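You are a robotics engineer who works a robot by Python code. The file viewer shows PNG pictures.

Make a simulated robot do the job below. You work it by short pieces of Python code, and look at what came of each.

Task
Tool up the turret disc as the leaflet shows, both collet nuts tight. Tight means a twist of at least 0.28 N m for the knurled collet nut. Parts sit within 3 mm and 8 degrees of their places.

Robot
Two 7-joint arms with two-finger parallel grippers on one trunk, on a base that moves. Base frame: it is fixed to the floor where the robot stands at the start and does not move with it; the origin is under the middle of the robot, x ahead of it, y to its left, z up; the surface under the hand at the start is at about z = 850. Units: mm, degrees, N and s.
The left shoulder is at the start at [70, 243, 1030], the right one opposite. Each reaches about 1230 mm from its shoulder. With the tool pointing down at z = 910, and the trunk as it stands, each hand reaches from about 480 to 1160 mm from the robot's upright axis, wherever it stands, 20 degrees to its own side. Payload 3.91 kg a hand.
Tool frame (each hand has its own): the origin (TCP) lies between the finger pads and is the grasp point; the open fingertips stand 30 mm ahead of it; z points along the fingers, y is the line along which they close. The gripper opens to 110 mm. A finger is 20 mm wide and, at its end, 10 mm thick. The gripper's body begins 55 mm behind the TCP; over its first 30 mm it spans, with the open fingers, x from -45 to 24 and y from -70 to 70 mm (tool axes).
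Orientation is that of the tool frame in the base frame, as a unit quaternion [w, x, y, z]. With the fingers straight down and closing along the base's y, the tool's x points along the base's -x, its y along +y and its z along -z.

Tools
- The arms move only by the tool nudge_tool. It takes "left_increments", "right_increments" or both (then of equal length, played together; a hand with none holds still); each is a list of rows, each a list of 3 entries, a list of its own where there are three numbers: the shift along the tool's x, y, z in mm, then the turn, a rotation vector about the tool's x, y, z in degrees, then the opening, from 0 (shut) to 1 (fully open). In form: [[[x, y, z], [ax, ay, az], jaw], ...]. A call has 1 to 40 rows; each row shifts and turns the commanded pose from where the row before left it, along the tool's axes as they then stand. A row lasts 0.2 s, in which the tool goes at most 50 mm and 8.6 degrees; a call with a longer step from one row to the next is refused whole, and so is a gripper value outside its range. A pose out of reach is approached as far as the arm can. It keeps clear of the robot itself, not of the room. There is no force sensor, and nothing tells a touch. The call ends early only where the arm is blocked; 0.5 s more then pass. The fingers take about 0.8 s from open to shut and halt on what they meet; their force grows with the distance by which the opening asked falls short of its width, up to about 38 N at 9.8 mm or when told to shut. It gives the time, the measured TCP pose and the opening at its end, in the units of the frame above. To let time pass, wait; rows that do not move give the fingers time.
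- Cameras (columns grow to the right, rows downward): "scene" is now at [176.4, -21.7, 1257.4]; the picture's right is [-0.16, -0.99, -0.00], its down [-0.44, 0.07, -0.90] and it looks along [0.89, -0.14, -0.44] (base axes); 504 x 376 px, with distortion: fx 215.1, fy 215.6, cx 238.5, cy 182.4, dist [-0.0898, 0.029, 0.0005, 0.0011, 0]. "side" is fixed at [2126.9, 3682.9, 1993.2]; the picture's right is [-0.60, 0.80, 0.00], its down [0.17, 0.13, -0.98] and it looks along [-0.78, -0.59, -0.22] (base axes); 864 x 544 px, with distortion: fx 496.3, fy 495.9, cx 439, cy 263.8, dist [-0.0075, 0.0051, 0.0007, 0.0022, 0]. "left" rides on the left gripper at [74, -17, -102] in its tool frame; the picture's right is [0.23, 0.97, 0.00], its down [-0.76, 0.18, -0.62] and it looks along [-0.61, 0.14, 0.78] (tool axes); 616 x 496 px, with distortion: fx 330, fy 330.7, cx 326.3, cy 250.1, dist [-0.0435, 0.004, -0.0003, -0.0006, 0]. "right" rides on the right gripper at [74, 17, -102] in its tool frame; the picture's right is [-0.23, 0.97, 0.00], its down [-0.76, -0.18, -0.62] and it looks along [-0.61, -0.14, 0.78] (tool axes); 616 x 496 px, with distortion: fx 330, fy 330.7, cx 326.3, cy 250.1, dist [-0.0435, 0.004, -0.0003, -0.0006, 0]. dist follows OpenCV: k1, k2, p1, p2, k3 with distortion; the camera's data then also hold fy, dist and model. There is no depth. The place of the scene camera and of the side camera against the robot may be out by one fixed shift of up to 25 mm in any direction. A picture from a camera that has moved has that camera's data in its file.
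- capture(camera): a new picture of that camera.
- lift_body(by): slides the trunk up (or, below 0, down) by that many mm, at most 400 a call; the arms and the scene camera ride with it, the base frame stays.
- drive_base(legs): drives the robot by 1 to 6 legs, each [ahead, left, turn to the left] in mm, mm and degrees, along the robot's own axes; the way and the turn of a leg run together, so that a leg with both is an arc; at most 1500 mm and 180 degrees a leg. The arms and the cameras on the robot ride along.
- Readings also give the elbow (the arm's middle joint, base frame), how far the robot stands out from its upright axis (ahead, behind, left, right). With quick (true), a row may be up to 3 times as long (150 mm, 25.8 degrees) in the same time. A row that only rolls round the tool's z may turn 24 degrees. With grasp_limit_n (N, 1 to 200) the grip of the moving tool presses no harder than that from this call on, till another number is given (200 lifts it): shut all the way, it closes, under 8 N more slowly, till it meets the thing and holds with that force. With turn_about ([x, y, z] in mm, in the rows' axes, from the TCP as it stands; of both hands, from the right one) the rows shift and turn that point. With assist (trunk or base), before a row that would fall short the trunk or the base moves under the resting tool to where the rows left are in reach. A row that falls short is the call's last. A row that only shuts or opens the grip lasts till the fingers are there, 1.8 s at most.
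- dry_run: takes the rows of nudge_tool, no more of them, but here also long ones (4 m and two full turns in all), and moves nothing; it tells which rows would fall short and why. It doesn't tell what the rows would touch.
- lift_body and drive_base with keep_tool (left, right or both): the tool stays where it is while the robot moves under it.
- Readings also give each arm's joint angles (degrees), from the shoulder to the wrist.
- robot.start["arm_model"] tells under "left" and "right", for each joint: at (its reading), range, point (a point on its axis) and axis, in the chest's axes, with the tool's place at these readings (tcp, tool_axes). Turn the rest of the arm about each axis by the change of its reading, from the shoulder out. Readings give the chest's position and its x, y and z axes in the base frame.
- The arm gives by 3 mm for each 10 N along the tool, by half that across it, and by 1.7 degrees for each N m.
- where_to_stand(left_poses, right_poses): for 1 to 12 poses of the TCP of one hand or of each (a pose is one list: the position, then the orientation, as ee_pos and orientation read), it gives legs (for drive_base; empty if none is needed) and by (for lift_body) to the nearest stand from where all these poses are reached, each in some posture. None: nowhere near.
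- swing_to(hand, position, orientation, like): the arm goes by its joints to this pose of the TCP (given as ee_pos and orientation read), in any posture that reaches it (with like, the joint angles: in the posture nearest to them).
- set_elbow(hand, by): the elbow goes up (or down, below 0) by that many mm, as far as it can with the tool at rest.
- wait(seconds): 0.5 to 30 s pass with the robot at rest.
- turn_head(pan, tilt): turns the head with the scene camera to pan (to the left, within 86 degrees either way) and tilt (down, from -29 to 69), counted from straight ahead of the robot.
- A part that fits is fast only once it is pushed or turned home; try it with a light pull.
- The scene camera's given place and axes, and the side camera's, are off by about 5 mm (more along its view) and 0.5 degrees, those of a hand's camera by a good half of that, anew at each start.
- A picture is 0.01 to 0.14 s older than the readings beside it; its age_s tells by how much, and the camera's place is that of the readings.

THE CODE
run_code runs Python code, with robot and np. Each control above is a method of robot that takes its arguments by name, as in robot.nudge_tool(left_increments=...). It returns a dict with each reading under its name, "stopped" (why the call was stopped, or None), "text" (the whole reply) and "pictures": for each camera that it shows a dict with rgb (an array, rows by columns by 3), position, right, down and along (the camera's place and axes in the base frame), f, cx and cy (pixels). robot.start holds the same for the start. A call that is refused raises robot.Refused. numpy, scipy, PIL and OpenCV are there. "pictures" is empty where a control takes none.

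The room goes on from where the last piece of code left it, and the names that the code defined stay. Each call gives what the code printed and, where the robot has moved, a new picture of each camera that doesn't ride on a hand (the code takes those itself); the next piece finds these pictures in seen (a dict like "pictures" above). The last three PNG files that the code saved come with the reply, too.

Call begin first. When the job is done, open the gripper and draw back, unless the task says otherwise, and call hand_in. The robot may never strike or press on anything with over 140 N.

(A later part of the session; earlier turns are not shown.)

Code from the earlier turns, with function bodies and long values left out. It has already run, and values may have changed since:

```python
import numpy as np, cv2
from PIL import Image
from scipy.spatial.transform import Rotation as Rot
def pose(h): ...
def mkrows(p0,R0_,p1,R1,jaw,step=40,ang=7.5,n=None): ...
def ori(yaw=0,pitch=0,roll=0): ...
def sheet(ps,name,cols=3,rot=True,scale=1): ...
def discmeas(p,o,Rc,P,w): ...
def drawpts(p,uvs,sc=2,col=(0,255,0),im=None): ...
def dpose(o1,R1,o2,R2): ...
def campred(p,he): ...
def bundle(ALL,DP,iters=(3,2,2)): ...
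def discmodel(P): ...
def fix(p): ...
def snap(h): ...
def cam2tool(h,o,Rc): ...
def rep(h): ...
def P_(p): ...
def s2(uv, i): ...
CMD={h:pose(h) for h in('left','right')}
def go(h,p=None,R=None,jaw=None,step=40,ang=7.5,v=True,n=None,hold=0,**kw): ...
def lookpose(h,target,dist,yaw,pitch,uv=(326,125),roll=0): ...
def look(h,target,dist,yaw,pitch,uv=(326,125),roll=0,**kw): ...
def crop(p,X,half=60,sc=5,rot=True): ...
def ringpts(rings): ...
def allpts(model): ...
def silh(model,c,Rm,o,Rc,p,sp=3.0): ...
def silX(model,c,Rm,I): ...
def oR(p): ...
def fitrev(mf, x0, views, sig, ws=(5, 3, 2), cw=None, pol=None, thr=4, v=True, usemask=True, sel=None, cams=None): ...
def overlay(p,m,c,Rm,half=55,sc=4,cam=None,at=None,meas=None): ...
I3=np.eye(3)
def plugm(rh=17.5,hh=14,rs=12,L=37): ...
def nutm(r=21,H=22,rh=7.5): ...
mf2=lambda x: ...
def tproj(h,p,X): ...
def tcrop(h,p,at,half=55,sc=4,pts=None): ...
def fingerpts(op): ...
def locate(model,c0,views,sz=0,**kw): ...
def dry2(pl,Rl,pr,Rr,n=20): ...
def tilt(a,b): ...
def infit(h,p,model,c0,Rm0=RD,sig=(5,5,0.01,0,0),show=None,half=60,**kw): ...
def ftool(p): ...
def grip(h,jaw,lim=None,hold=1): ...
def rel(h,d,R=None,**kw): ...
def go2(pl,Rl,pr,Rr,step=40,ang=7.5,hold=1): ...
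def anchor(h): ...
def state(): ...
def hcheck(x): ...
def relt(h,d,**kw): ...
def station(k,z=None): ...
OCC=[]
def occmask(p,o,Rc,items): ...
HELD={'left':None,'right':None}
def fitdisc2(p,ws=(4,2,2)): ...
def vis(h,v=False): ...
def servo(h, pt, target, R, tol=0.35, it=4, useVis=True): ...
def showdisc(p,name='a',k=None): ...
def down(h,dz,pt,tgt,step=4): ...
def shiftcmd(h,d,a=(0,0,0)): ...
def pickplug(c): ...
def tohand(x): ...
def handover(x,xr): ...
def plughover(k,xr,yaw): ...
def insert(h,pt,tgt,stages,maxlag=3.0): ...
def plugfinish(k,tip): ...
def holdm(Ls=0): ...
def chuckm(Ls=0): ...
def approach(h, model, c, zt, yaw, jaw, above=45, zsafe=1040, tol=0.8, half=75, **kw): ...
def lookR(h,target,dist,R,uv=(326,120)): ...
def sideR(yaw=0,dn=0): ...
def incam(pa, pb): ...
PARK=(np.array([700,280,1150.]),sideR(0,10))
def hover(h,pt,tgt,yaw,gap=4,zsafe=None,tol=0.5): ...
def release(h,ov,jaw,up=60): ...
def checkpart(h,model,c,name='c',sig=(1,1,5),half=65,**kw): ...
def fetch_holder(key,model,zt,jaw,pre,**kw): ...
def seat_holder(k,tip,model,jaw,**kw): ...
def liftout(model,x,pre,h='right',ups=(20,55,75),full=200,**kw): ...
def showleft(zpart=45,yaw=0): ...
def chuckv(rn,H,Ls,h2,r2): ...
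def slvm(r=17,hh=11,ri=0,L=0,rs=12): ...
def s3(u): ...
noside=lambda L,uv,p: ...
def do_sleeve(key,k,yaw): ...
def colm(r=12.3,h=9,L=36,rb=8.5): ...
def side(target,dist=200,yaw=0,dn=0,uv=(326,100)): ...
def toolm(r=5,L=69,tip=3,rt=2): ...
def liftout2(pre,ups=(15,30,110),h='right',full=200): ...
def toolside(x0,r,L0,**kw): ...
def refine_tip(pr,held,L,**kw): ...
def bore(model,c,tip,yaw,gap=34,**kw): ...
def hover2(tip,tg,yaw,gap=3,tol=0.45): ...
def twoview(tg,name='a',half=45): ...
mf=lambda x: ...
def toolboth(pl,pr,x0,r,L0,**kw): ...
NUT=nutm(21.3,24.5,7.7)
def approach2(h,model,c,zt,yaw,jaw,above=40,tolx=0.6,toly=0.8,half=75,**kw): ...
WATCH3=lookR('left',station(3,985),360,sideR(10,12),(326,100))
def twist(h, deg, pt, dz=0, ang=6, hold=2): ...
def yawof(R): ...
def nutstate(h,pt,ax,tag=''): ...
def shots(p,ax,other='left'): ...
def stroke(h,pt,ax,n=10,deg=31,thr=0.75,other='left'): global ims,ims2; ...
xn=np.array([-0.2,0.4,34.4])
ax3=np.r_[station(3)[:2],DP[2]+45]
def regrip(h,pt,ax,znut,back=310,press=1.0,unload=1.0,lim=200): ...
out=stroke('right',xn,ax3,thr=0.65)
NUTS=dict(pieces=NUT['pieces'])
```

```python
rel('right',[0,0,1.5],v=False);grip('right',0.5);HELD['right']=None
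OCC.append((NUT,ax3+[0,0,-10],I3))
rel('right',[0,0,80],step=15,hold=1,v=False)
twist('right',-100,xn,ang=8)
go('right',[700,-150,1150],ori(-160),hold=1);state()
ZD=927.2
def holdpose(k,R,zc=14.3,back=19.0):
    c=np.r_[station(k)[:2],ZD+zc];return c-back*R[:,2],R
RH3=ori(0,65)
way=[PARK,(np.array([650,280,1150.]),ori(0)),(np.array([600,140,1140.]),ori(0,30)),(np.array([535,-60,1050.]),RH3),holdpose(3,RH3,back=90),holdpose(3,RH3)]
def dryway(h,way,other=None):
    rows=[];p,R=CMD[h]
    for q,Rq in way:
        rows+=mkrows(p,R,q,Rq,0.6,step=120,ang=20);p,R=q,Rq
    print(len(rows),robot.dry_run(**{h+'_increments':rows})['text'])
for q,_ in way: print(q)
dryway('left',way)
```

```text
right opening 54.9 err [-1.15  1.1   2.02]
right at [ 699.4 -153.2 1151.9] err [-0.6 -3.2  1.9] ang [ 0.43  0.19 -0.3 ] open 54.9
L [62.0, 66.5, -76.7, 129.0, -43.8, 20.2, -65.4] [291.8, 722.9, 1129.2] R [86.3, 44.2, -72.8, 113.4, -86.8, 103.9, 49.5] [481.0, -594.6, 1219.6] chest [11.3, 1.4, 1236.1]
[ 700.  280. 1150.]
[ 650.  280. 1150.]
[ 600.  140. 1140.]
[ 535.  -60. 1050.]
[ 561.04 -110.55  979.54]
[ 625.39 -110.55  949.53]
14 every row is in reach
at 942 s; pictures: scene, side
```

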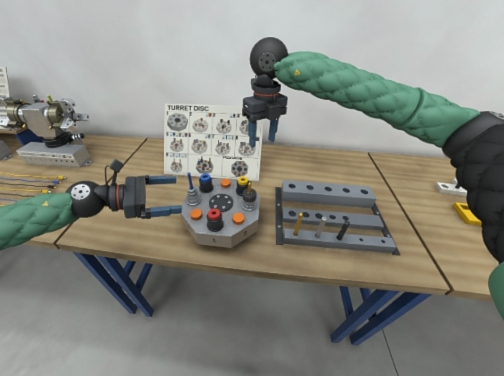

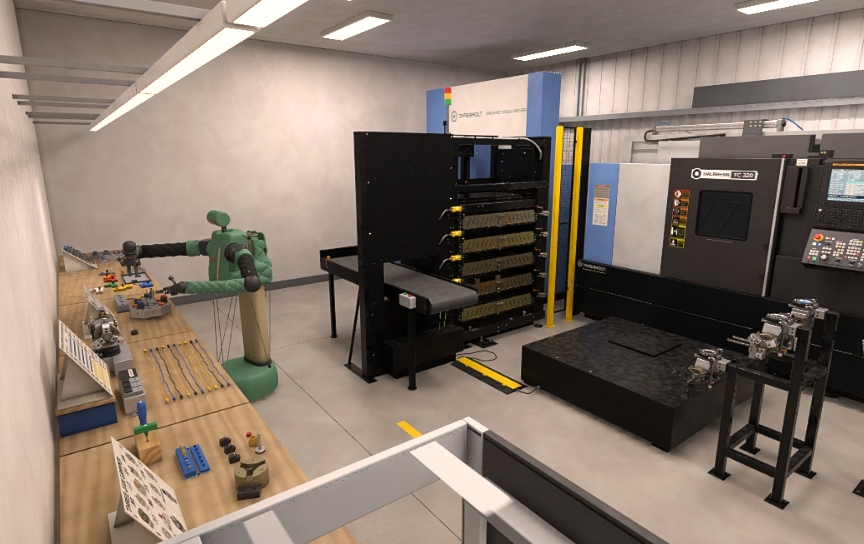

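```python
import inspect
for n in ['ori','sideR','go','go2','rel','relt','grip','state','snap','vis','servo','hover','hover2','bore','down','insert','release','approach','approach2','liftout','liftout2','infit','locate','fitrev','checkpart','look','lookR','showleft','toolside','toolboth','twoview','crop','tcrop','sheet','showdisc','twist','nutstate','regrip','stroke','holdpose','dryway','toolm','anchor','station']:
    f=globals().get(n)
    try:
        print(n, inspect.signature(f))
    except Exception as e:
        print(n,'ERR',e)
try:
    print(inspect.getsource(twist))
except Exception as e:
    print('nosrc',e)
print(state())
print(way)
print(PARK, WATCH3)
```

```text
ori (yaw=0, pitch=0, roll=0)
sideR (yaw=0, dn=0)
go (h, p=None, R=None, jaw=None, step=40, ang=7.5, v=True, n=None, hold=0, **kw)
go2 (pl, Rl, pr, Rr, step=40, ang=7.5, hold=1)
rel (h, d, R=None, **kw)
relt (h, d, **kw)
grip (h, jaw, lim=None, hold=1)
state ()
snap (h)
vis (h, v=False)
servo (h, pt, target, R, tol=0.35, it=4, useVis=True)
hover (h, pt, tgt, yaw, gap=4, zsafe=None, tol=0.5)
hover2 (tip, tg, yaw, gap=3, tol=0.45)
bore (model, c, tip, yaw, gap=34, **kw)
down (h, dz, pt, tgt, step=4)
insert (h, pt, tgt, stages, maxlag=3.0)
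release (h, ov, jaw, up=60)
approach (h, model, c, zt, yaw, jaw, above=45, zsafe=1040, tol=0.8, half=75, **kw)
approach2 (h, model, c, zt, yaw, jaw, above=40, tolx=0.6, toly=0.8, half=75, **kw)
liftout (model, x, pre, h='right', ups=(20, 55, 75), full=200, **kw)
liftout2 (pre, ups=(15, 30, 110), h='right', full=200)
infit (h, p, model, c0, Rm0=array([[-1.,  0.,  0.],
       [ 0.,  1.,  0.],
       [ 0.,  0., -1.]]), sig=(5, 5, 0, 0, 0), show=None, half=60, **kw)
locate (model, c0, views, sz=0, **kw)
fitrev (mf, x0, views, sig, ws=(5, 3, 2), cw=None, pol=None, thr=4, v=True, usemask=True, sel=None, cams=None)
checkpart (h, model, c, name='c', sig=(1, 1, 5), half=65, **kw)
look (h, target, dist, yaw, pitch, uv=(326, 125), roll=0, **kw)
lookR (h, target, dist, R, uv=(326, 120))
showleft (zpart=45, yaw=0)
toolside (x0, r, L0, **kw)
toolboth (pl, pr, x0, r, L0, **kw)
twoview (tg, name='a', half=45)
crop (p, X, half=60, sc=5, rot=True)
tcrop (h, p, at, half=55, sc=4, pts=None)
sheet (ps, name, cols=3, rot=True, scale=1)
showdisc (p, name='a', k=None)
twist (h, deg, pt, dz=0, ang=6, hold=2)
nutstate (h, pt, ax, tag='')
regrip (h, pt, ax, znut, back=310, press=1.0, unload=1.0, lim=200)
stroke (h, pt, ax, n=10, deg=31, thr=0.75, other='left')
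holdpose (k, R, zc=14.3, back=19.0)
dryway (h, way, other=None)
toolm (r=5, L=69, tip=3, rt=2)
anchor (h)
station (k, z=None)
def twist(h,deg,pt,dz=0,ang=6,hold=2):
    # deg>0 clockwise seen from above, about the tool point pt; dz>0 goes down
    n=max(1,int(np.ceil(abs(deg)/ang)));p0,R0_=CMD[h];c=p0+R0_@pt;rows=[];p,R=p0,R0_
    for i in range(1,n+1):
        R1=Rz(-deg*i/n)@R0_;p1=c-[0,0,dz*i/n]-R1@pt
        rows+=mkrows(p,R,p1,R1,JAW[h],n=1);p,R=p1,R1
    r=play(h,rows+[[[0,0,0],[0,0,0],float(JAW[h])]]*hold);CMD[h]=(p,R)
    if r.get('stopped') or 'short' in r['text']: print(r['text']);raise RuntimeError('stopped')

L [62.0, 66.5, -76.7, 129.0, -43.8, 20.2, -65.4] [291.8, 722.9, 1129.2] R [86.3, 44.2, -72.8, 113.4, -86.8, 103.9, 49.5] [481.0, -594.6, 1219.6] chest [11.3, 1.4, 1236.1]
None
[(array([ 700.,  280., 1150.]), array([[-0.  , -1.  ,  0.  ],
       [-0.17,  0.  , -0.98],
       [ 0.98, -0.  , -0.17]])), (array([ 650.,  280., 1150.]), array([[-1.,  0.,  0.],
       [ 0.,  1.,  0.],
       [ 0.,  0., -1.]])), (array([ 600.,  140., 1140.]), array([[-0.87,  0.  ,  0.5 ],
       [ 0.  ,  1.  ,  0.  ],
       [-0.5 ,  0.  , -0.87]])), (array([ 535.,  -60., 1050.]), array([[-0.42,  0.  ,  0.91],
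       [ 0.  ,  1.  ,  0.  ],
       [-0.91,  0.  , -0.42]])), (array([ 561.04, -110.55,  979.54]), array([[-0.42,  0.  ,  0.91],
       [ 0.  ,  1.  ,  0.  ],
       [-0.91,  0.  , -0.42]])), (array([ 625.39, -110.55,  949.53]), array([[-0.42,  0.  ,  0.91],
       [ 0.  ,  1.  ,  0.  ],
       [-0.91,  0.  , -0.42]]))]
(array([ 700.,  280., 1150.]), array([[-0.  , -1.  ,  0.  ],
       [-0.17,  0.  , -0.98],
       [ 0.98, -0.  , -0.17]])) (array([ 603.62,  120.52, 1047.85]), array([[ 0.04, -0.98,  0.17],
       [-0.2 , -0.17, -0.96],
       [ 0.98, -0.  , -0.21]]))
at 942 s; pictures: none, as the robot has not moved
```

```python
for q,Rq in way[:4]:
    go('left',q,Rq,jaw=0.57 if q[2]<1145 else None,v=False)
    state()
pl=snap('left');t,Rt,pr=vis('right',True)
sheet([pl,pr],'a',cols=2)
```

```text
L [62.6, 69.9, -61.3, 110.2, -24.7, 54.4, -75.8] [266.9, 740.3, 1144.2] R [86.8, 44.2, -72.7, 113.4, -86.3, 104.2, 49.6] [482.0, -594.4, 1221.6] chest [11.7, 3.0, 1230.2]
L [85.2, 58.9, -69.9, 120.9, -84.7, 104.6, -117.7] [378.7, 688.3, 1213.2] R [87.1, 44.1, -72.6, 113.3, -86.1, 104.4, 49.7] [481.2, -593.3, 1215.8] chest [11.0, 1.6, 1225.3]
L [85.4, 48.7, -72.7, 138.1, -113.0, 99.9, -96.0] [451.8, 625.3, 1205.7] R [87.1, 44.0, -72.4, 113.3, -86.0, 104.6, 49.8] [483.2, -590.0, 1214.3] chest [12.1, 0.2, 1223.5]
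L [103.2, 13.6, -112.1, 140.6, -148.1, 110.2, -53.4] [591.6, 335.8, 1324.1] R [87.8, 43.8, -72.3, 113.1, -85.3, 105.0, 50.0] [484.6, -591.2, 1212.1] chest [12.8, -3.4, 1215.9]
vis [ 698.67 -156.08 1150.78] res 0.22 125 [ 0.03  0.13  0.24 -0.01  0.   -0.02]
at 950 s; pictures: scene, side, a.png
```

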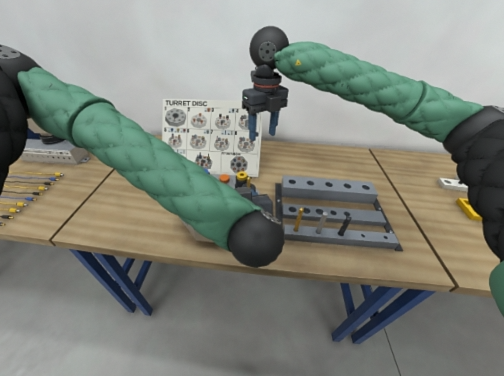

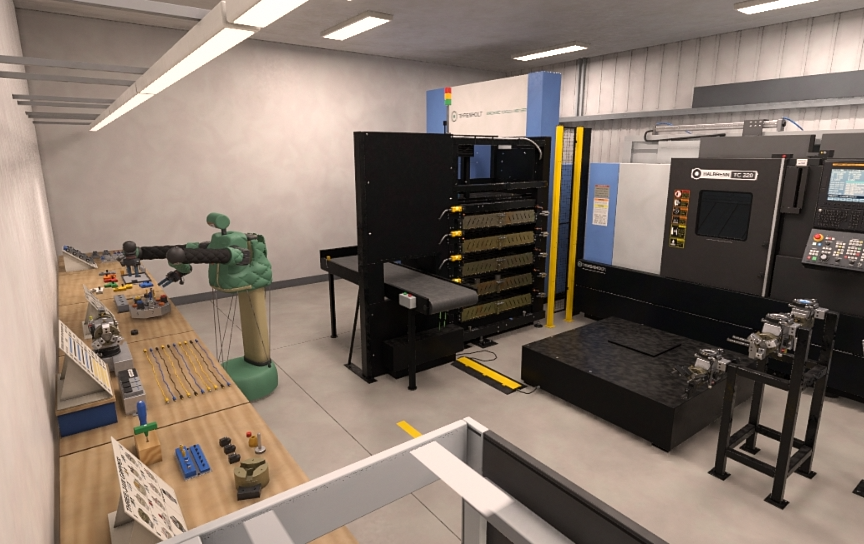

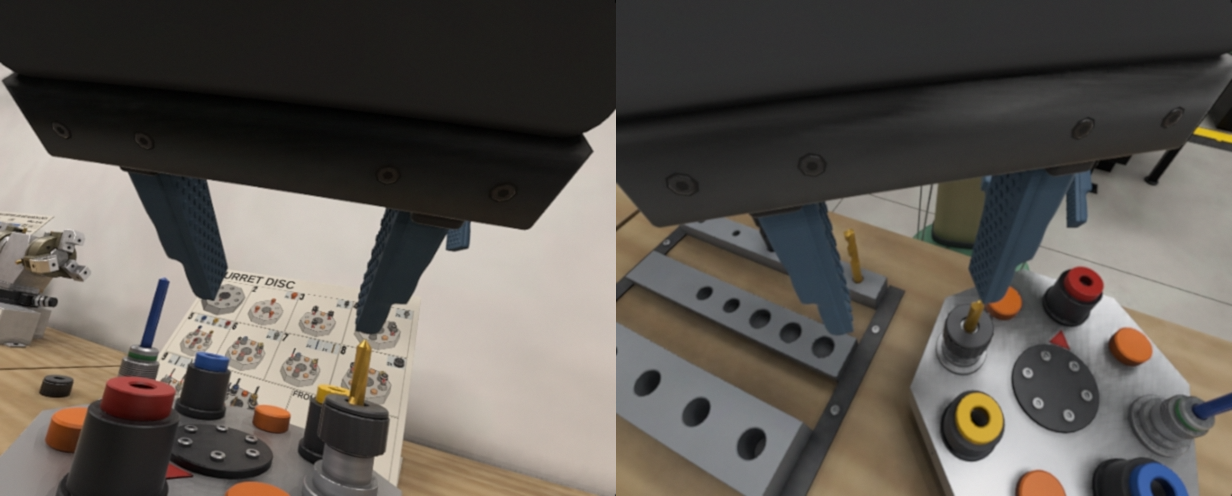

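```python
go('left',[535,-110.5,1030],RH3,step=20,v=False)
go('left',*way[4],step=15,hold=2);state()
t,Rt,pl=vis('left',True);print(t,Rot.from_matrix(Rt@RH3.T).as_rotvec(degrees=True))
t,Rt,pr=vis('right',True)
sheet([pl,pr],'a',cols=2)
```

```text
left at [ 562.5 -109.8  978.2] err [ 1.46  0.75 -1.34] ang [ 0.48 -0.09  0.31] open 63.0
L [109.1, 1.3, -124.8, 132.1, -145.4, 100.8, -39.6] [588.3, 226.6, 1374.2] R [87.9, 43.7, -72.4, 113.1, -85.4, 105.0, 50.1] [486.7, -590.1, 1209.6] chest [11.4, -3.4, 1216.9]
vis [ 562.87 -108.71  978.02] res 0.32 24 [ 0.15  0.89  0.4  -0.03  0.01  0.  ]
[ 562.87 -108.71  978.02] [ 0.42 -0.17  0.32]
vis [ 698.87 -154.75 1150.7 ] res 0.22 122 [-0.11  0.14  0.21 -0.01 -0.   -0.02]
at 954 s; pictures: scene, side, a.png
```

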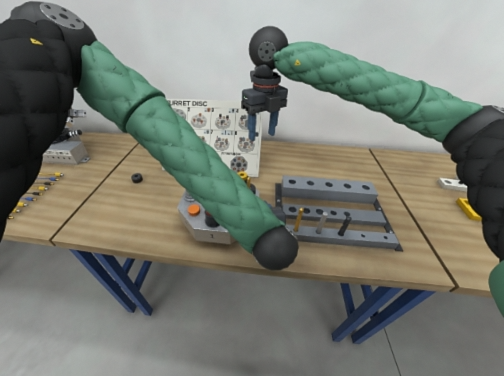

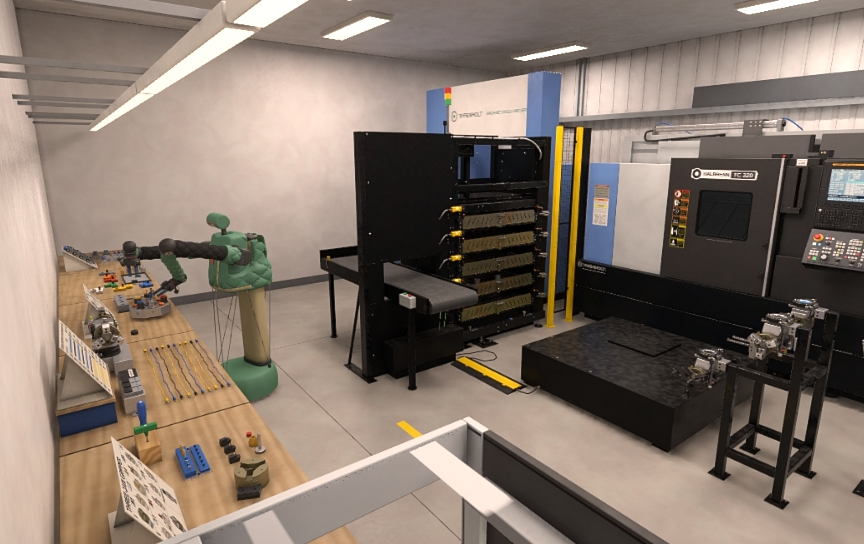

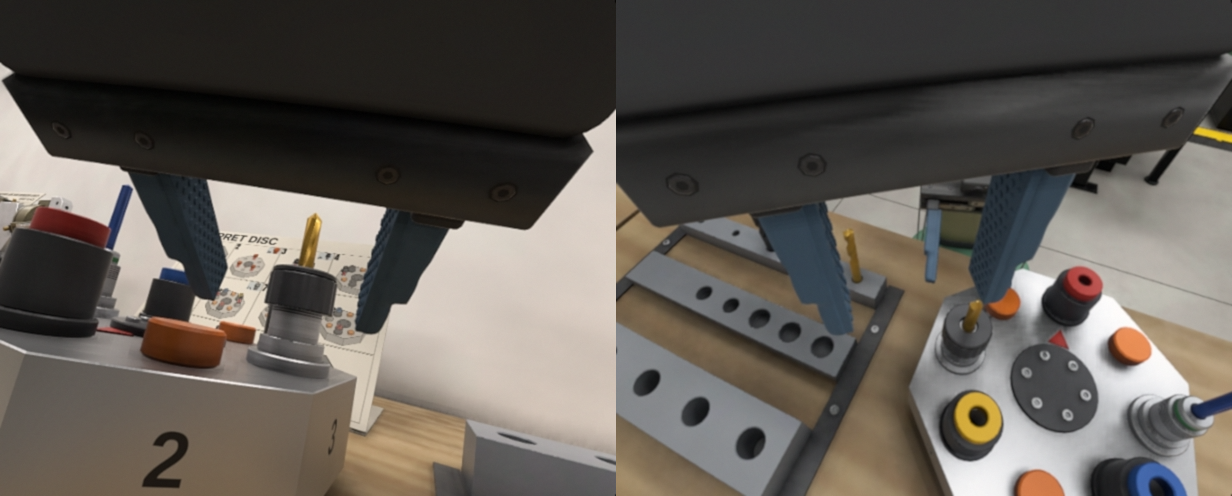

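```python
pH,_=holdpose(3,RH3)
go('left',pH-28*RH3[:,2]+[0,0,1.5],RH3,step=10,hold=2);state()
pl=snap('left');t,Rt=ftool(pl);print(t,Rot.from_matrix(Rt@RH3.T).as_rotvec(degrees=True))
t,Rt,pr=vis('right',True)
c3=np.r_[station(3)[:2],ZD+10]
sheet([crop(pl,c3,120,4),crop(pr,c3,80,6)],'a',cols=2)
```

```text
left at [ 601.3 -110.3  962.1] err [ 1.29  0.25 -0.76] ang [ 0.48 -0.09  0.31] open 63.0
L [108.7, 2.3, -127.0, 128.2, -147.8, 96.6, -41.2] [588.6, 235.0, 1369.0] R [87.9, 43.8, -72.4, 113.1, -85.3, 105.0, 50.1] [486.7, -590.1, 1209.6] chest [11.7, -3.3, 1216.9]
[ 602.03 -109.86  961.54] [ 0.42 -0.11  0.23]
vis [ 699.06 -154.74 1150.81] res 0.22 124 [ 0.01  0.12 -0.02 -0.   -0.01 -0.02]
at 956 s; pictures: scene, side, a.png
```

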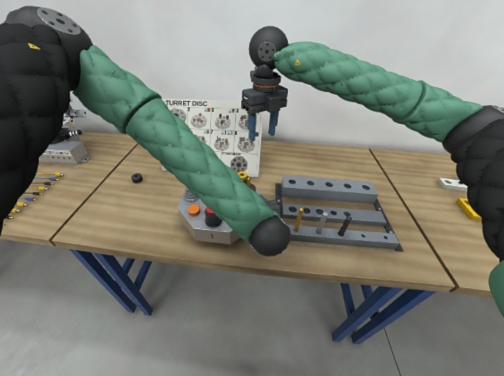

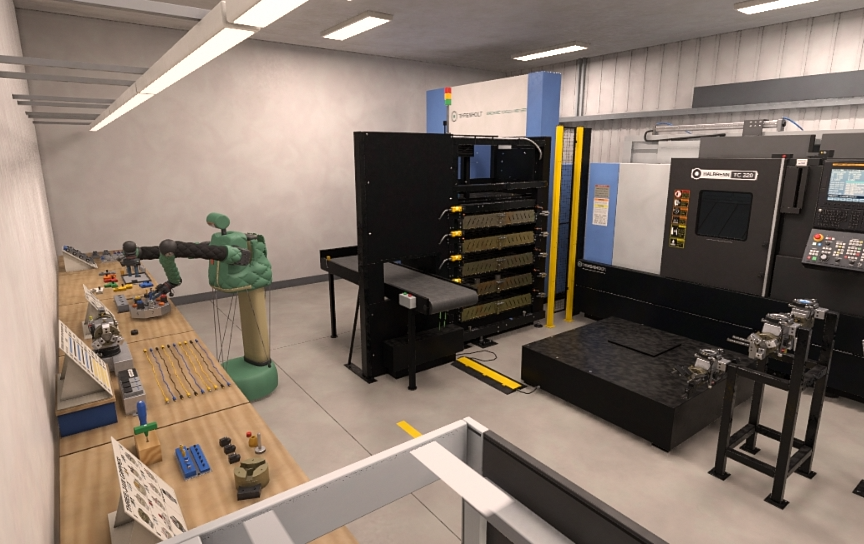

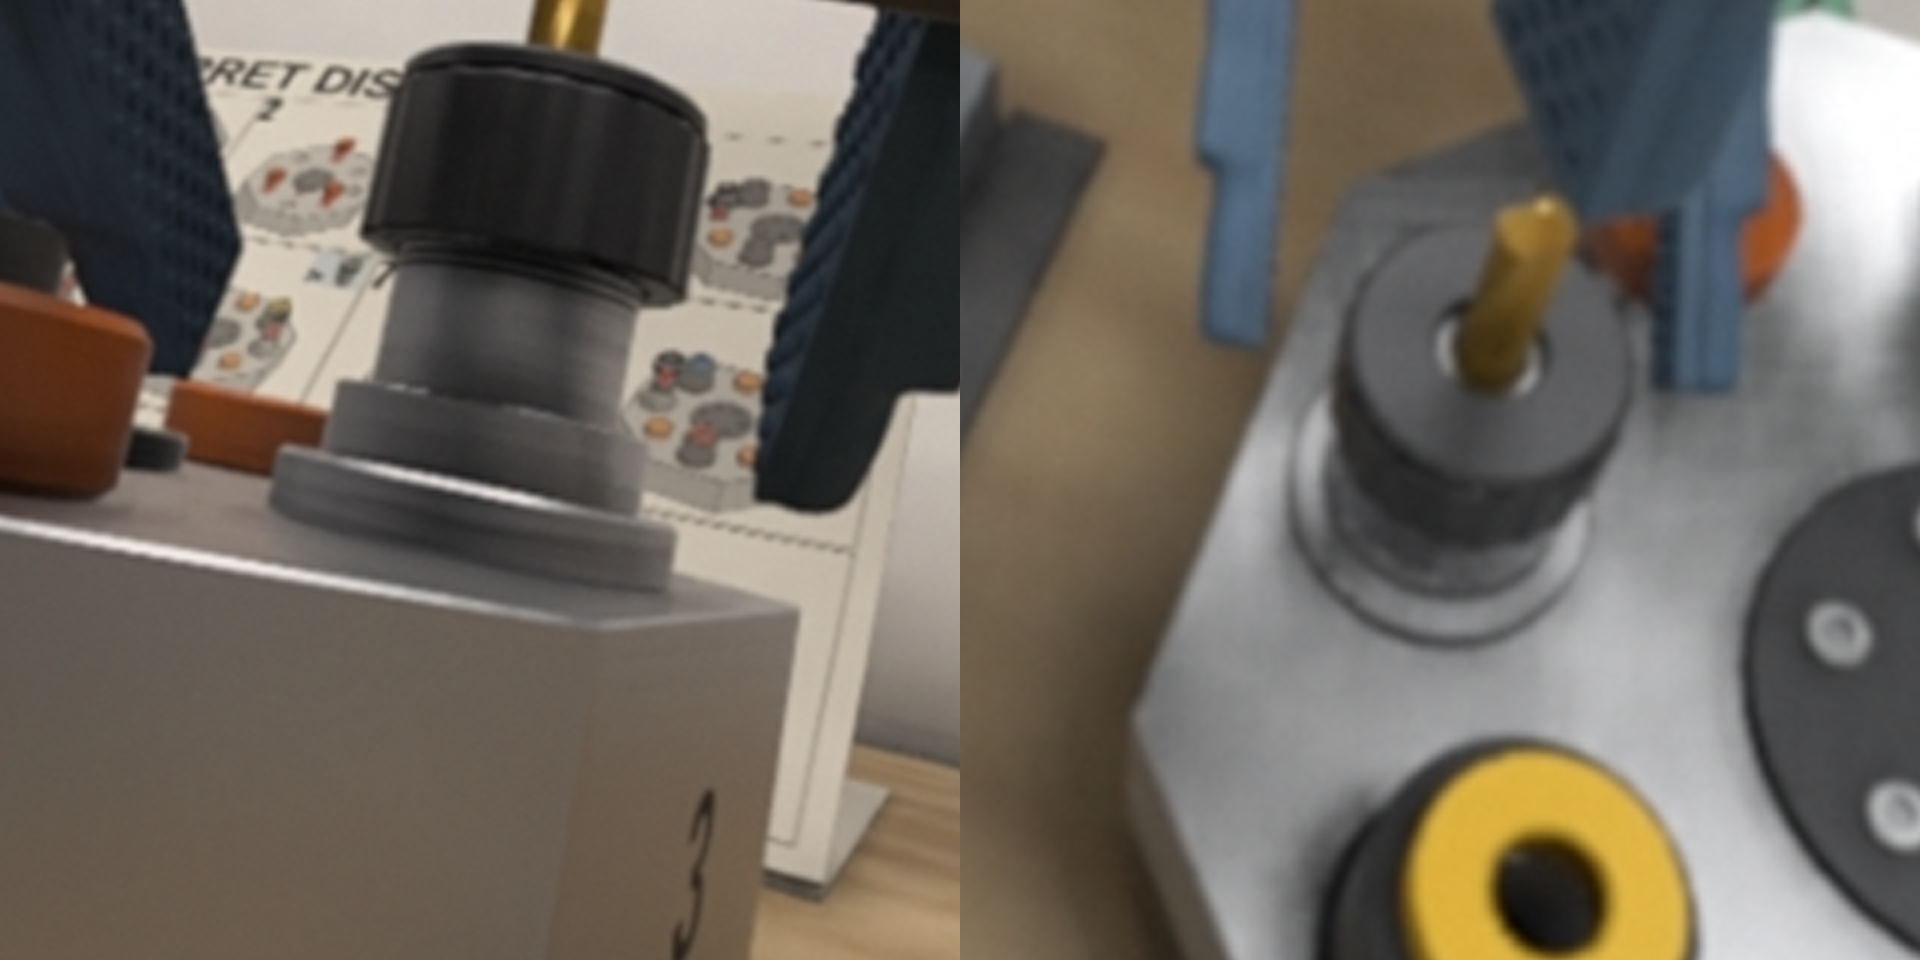

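```python
CHN=dict(pieces=[[(25,0),(25,8)],[(20,8),(20,17)],[(15.6,17),(15.6,33)],[(19.8,35),(21.3,37),(21.3,56.5),(19.8,59.5)]])
def chuckin(h,p,k,**kw):
    t,Rt=ftool(p);c0=Rt.T@(np.r_[station(k)[:2],ZD]-t)
    x=infit(h,p,CHN,c0,Rm0=Rt.T,sig=(3,3,3,0,0),half=110,usemask=False,**kw)
    print('chuck base in tool',x[:3],'expected',c0,' in base',t+Rt@x[:3])
    return x[:3],t,Rt
x,t,Rt=chuckin('left',pl,3)
Image.fromarray(infit.im).save('a.png')
```

```text
fit [12.73 -0.86 51.07  0.    0.  ] res 0.24 [150]
chuck base in tool [12.73 -0.86 51.07] expected [14.08 -1.11 51.25]  in base [ 643.01 -110.32  928.49]
at 956 s; pictures: a.png
```

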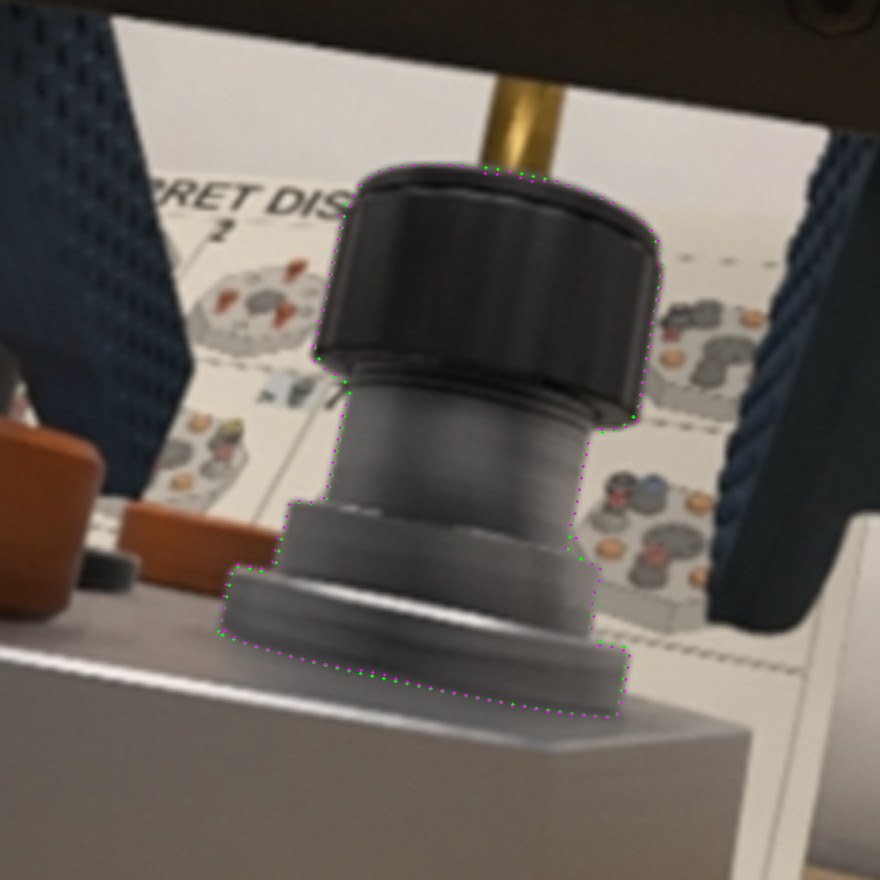

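```python
want=np.array([12.66,0,24.9])
relt('left',x-want-[0,0,6],step=7,hold=2)
pl=snap('left');x,t,Rt=chuckin('left',pl,3);i1=infit.im
relt('left',x-want,step=3,hold=2)
pl=snap('left');x,t,Rt=chuckin('left',pl,3);i2=infit.im
print(t,Rot.from_matrix(Rt@RH3.T).as_rotvec(degrees=True),'lag',pose('left')[0]-CMD['left'][0]);state()
sheet([i1,i2],'a',cols=2)
t,Rt,pr=vis('right',True);Image.fromarray(crop(pr,c3,100,4)).save('b.png')
```

```text
left at [ 619.5 -111.8  953.9] err [ 1.24 -0.39 -0.37] ang [ 0.48 -0.09  0.31] open 63.0
fit [14.23  0.56 30.48  0.    0.  ] res 0.26 [127]
chuck base in tool [14.23  0.56 30.48] expected [14.32  0.54 31.43]  in base [ 641.78 -110.53  927.68]
left at [ 623.5 -110.6  949.7] err [ 0.84  0.26 -0.79] ang [ 0.33 -0.25  0.34] open 63.1
fit [11.75  0.46 25.53  0.    0.  ] res 0.17 [90]
chuck base in tool [11.75  0.46 25.53] expected [12.79 -0.29 26.42]  in base [ 642.23 -109.81  928.53]
[ 623.97 -110.47  949.88] [ 0.35 -0.24  0.22] lag [ 0.84  0.26 -0.79]
L [108.0, 2.6, -128.2, 125.7, -149.2, 94.3, -41.8] [590.3, 237.0, 1362.8] R [87.9, 43.8, -72.4, 113.1, -85.3, 105.0, 50.1] [486.7, -590.1, 1209.6] chest [11.6, -3.4, 1216.9]
vis [ 698.84 -154.78 1150.85] res 0.21 117 [-0.06  0.1   0.1  -0.   -0.   -0.01]
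at 958 s; pictures: scene, side, a.png, b.png
```

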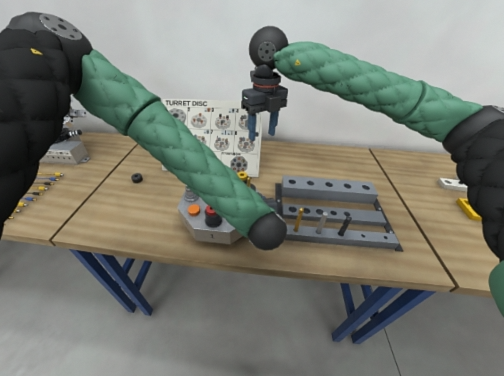

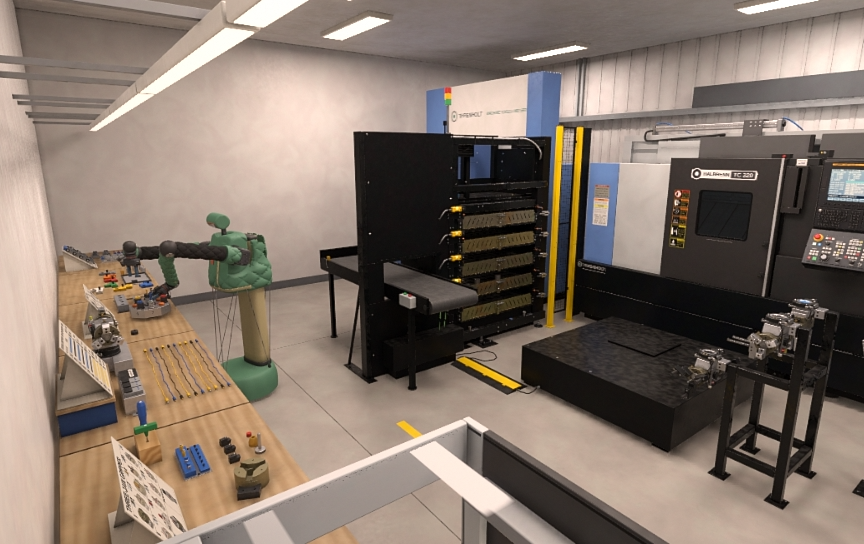

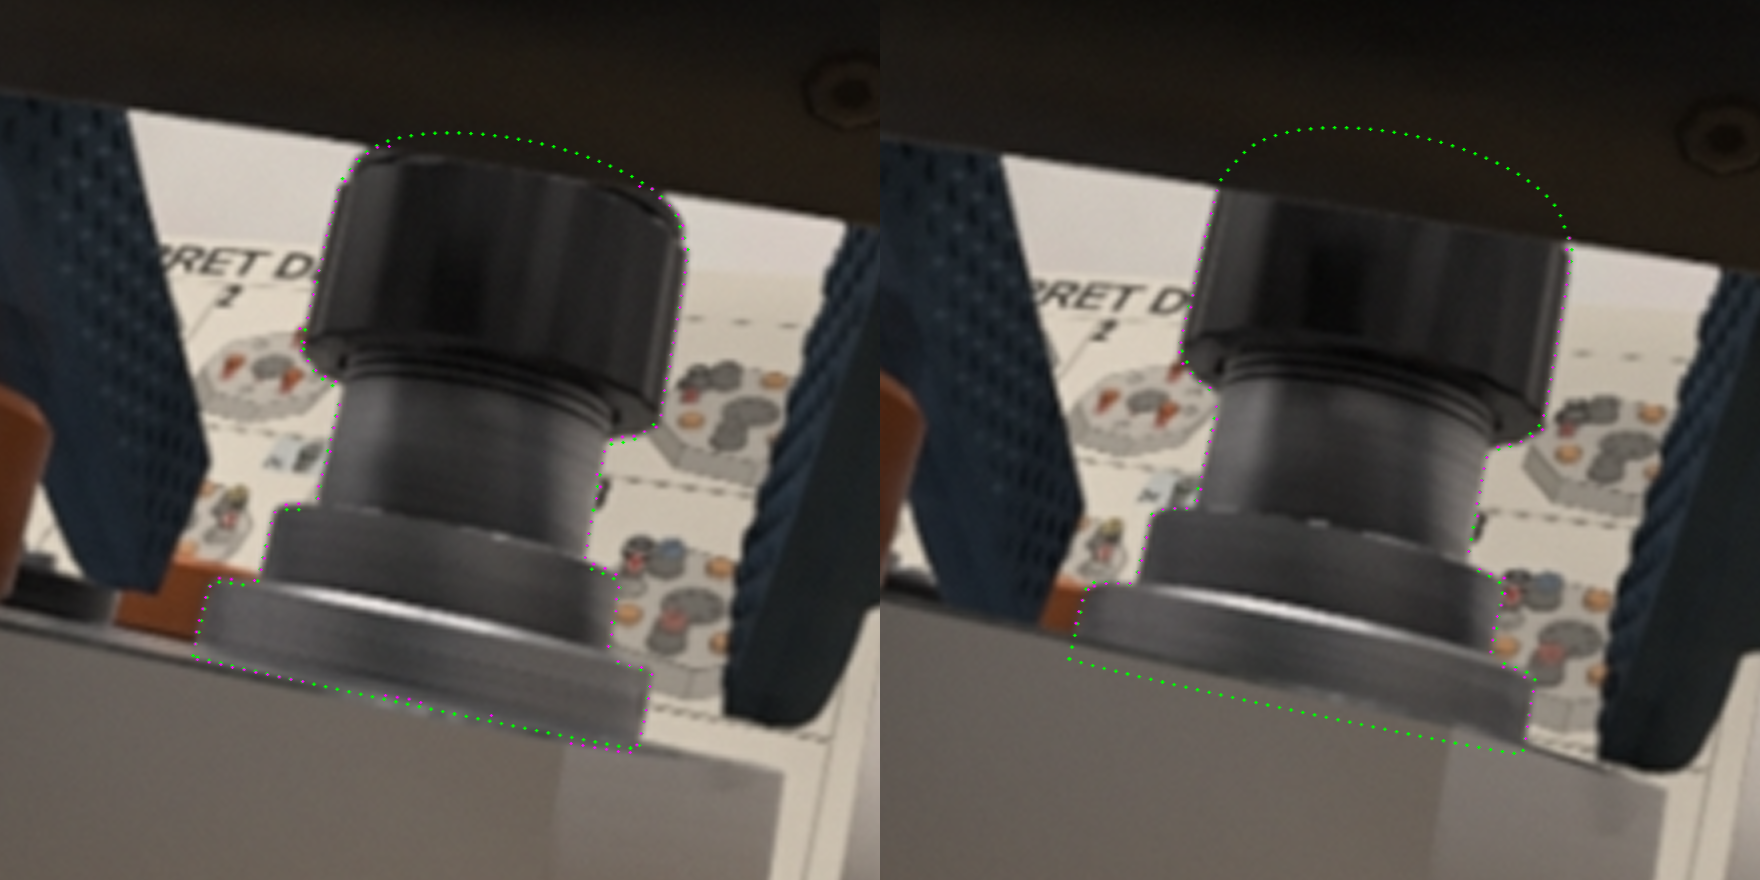

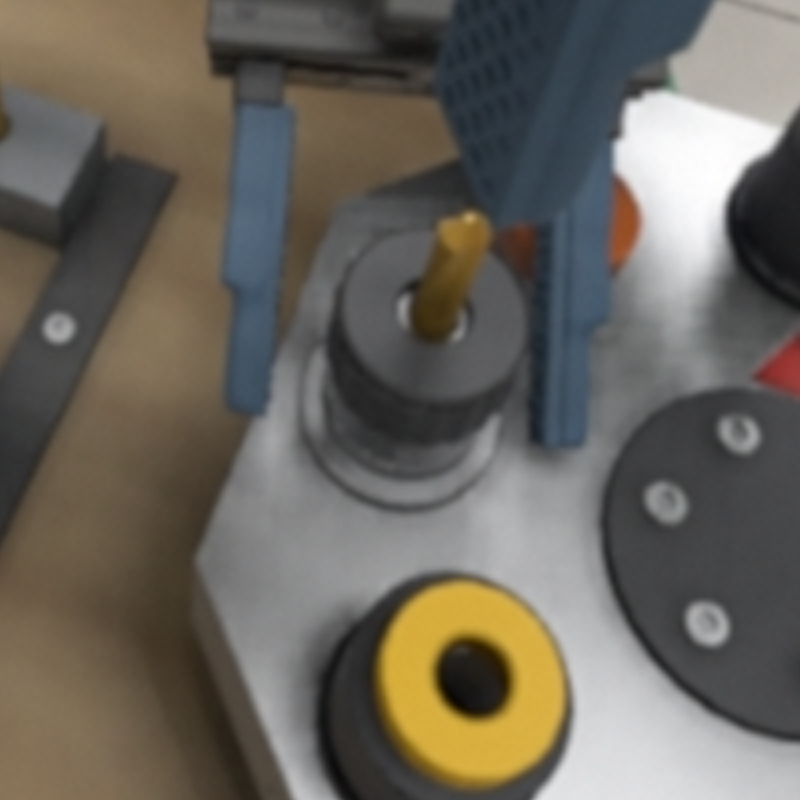

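```python
rel('left',[1.3,0,0],hold=2)
grip('left',0.5);grip('left',0,12);grip('left',0,200)
pl=snap('left');x,t,Rt=chuckin('left',pl,3);i2=infit.im
print(t,Rot.from_matrix(Rt@RH3.T).as_rotvec(degrees=True),'lag',pose('left')[0]-CMD['left'][0]);state()
t,Rt,pr=vis('right',True)
sheet([i2,cv2.resize(crop(pr,c3,100,4),(880,880))],'a',cols=2)
```

```text
left at [ 624.3 -110.5  950.1] err [ 0.34  0.36 -0.39] ang [ 0.25 -0.09  0.03] open 62.8
left opening 59.6 err [0.14 2.36 0.61]
left opening 49.9 err [ 1.64 -0.14 -1.59]
left opening 49.1 err [ 1.54 -0.24 -1.59]
fit [12.11  0.06 24.06  0.    0.  ] res 0.2 [92]
chuck base in tool [12.11  0.06 24.06] expected [12.35 -0.24 24.81]  in base [ 642.03 -110.25  927.72]
[ 625.13 -110.33  948.71] [ 0.18 -0.55 -0.16] lag [ 1.54 -0.24 -1.59]
L [108.1, 2.7, -128.5, 125.7, -150.0, 94.1, -41.7] [589.6, 236.0, 1363.6] R [87.9, 43.7, -72.4, 113.1, -85.4, 105.0, 50.1] [486.7, -590.1, 1209.6] chest [11.4, -3.5, 1216.9]
vis [ 698.88 -154.89 1150.83] res 0.22 112 [-0.05  0.18  0.08 -0.01 -0.   -0.02]
at 961 s; pictures: scene, side, a.png
```

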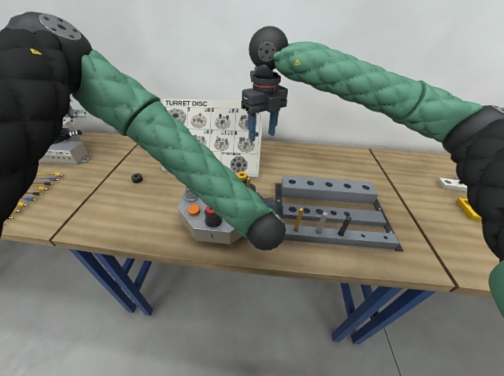

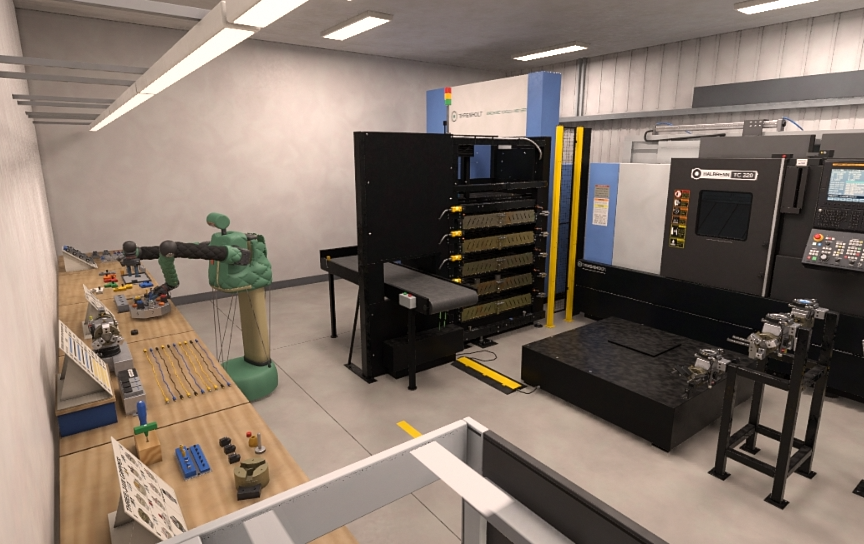

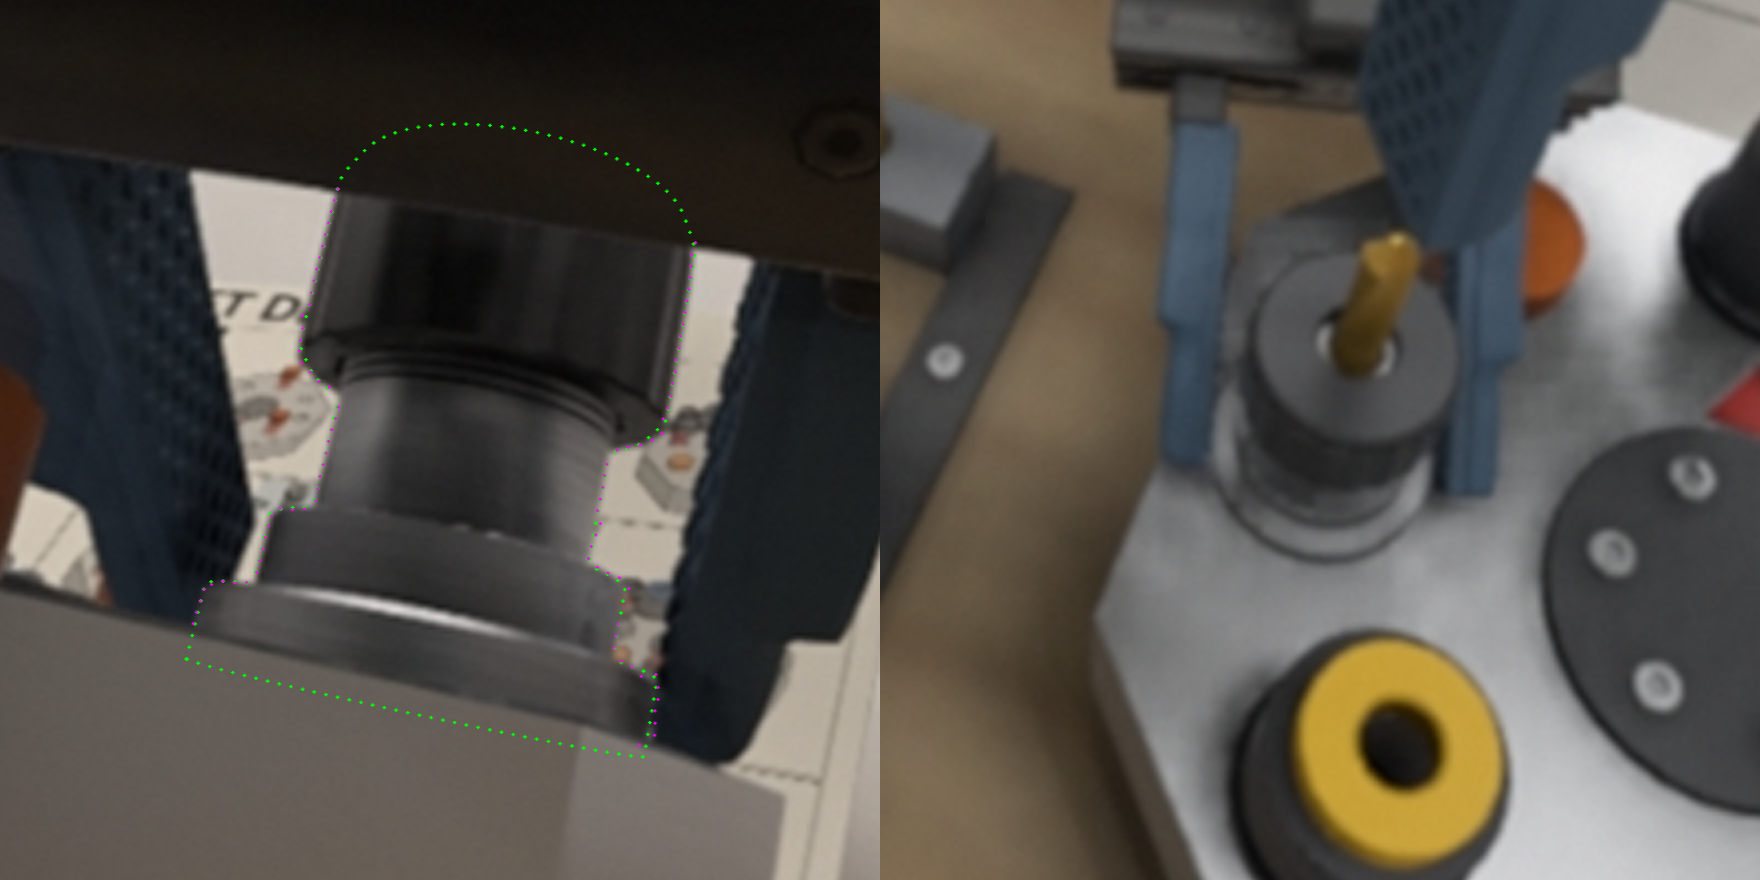

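```python
R=ori(-160);znut=-10.2
q=ax3+[0,0,znut]-R@xn
go('right',[q[0],q[1],1130],R,step=25,v=False)
go('right',q+[0,0,50],R,step=20,hold=2);state()
p=servo('right',xn,ax3+[0,0,znut+50],R,tol=0.7,it=2)
i1=crop(p,ax3,100,4)
rel('right',[0,0,-42],step=10,hold=2)
p=servo('right',xn,ax3+[0,0,znut+8],R,tol=0.6,it=2);state()
pl=snap('left')
print('left lag',pose('left')[0]-CMD['left'][0])
sheet([i1,crop(p,ax3,100,4),crop(pl,ax3,100,4)],'a',cols=3)
```

```text
right at [ 642.1 -110.5 1050. ] err [-0.56 -0.39  2.23] ang [ 0.34  0.06 -0.42] open 54.9
L [107.5, 2.5, -129.0, 125.4, -150.5, 94.1, -41.3] [595.2, 239.6, 1364.0] R [83.2, 43.0, -79.4, 121.2, -91.6, 97.2, 58.0] [486.6, -586.0, 1180.3] chest [11.6, -2.8, 1222.4]
 servo err [ 0.66  0.35 -1.8 ] [-0.35 -0.03  0.41]
 servo err [0.92 0.23 0.56] [-0.03 -0.14 -0.08]
 servo err [-0.69 -0.59 -0.02] [-0.01 -0.22 -0.11]
right at [ 642.5 -108.7 1006.5] err [-1.53  0.66  2.08] ang [ 0.43  0.28 -0.38] open 54.9
 servo err [ 0.28 -1.05  0.1 ] [-0.01 -0.14 -0.11]
 servo err [ 0.1   0.01 -0.9 ] [-0.02 -0.17 -0.03]
L [107.5, 2.5, -129.0, 125.4, -150.5, 94.1, -41.3] [595.2, 239.6, 1364.0] R [80.4, 42.9, -81.2, 121.0, -95.3, 95.5, 57.1] [486.0, -584.2, 1159.2] chest [11.5, -2.8, 1222.4]
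left lag [ 1.84 -0.24 -1.59]
at 968 s; pictures: scene, side
```

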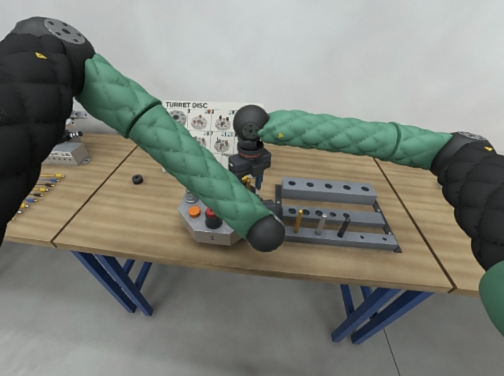

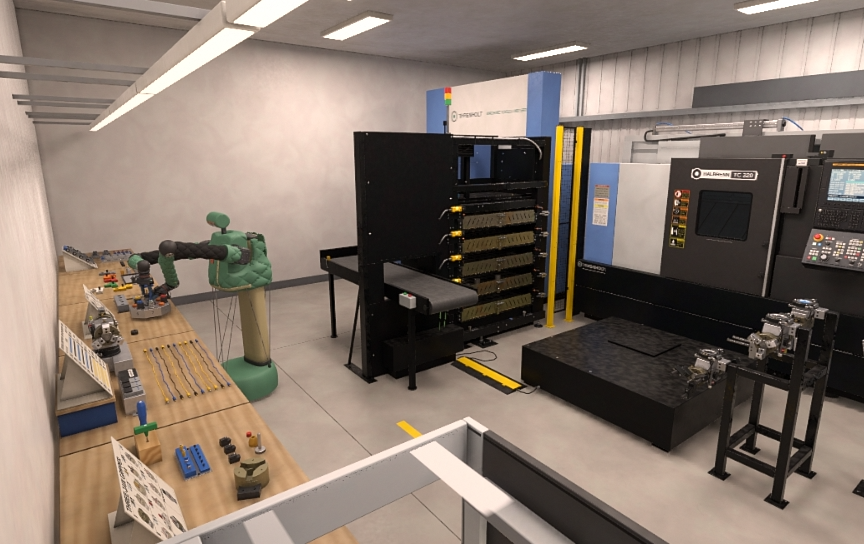

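```python
import os;print(os.getcwd())
sheet([crop(p,ax3,100,4),crop(pl,ax3,100,4)],'b',cols=2)
```

```text
/workdir/runs/start0
at 968 s; pictures: b.png
```

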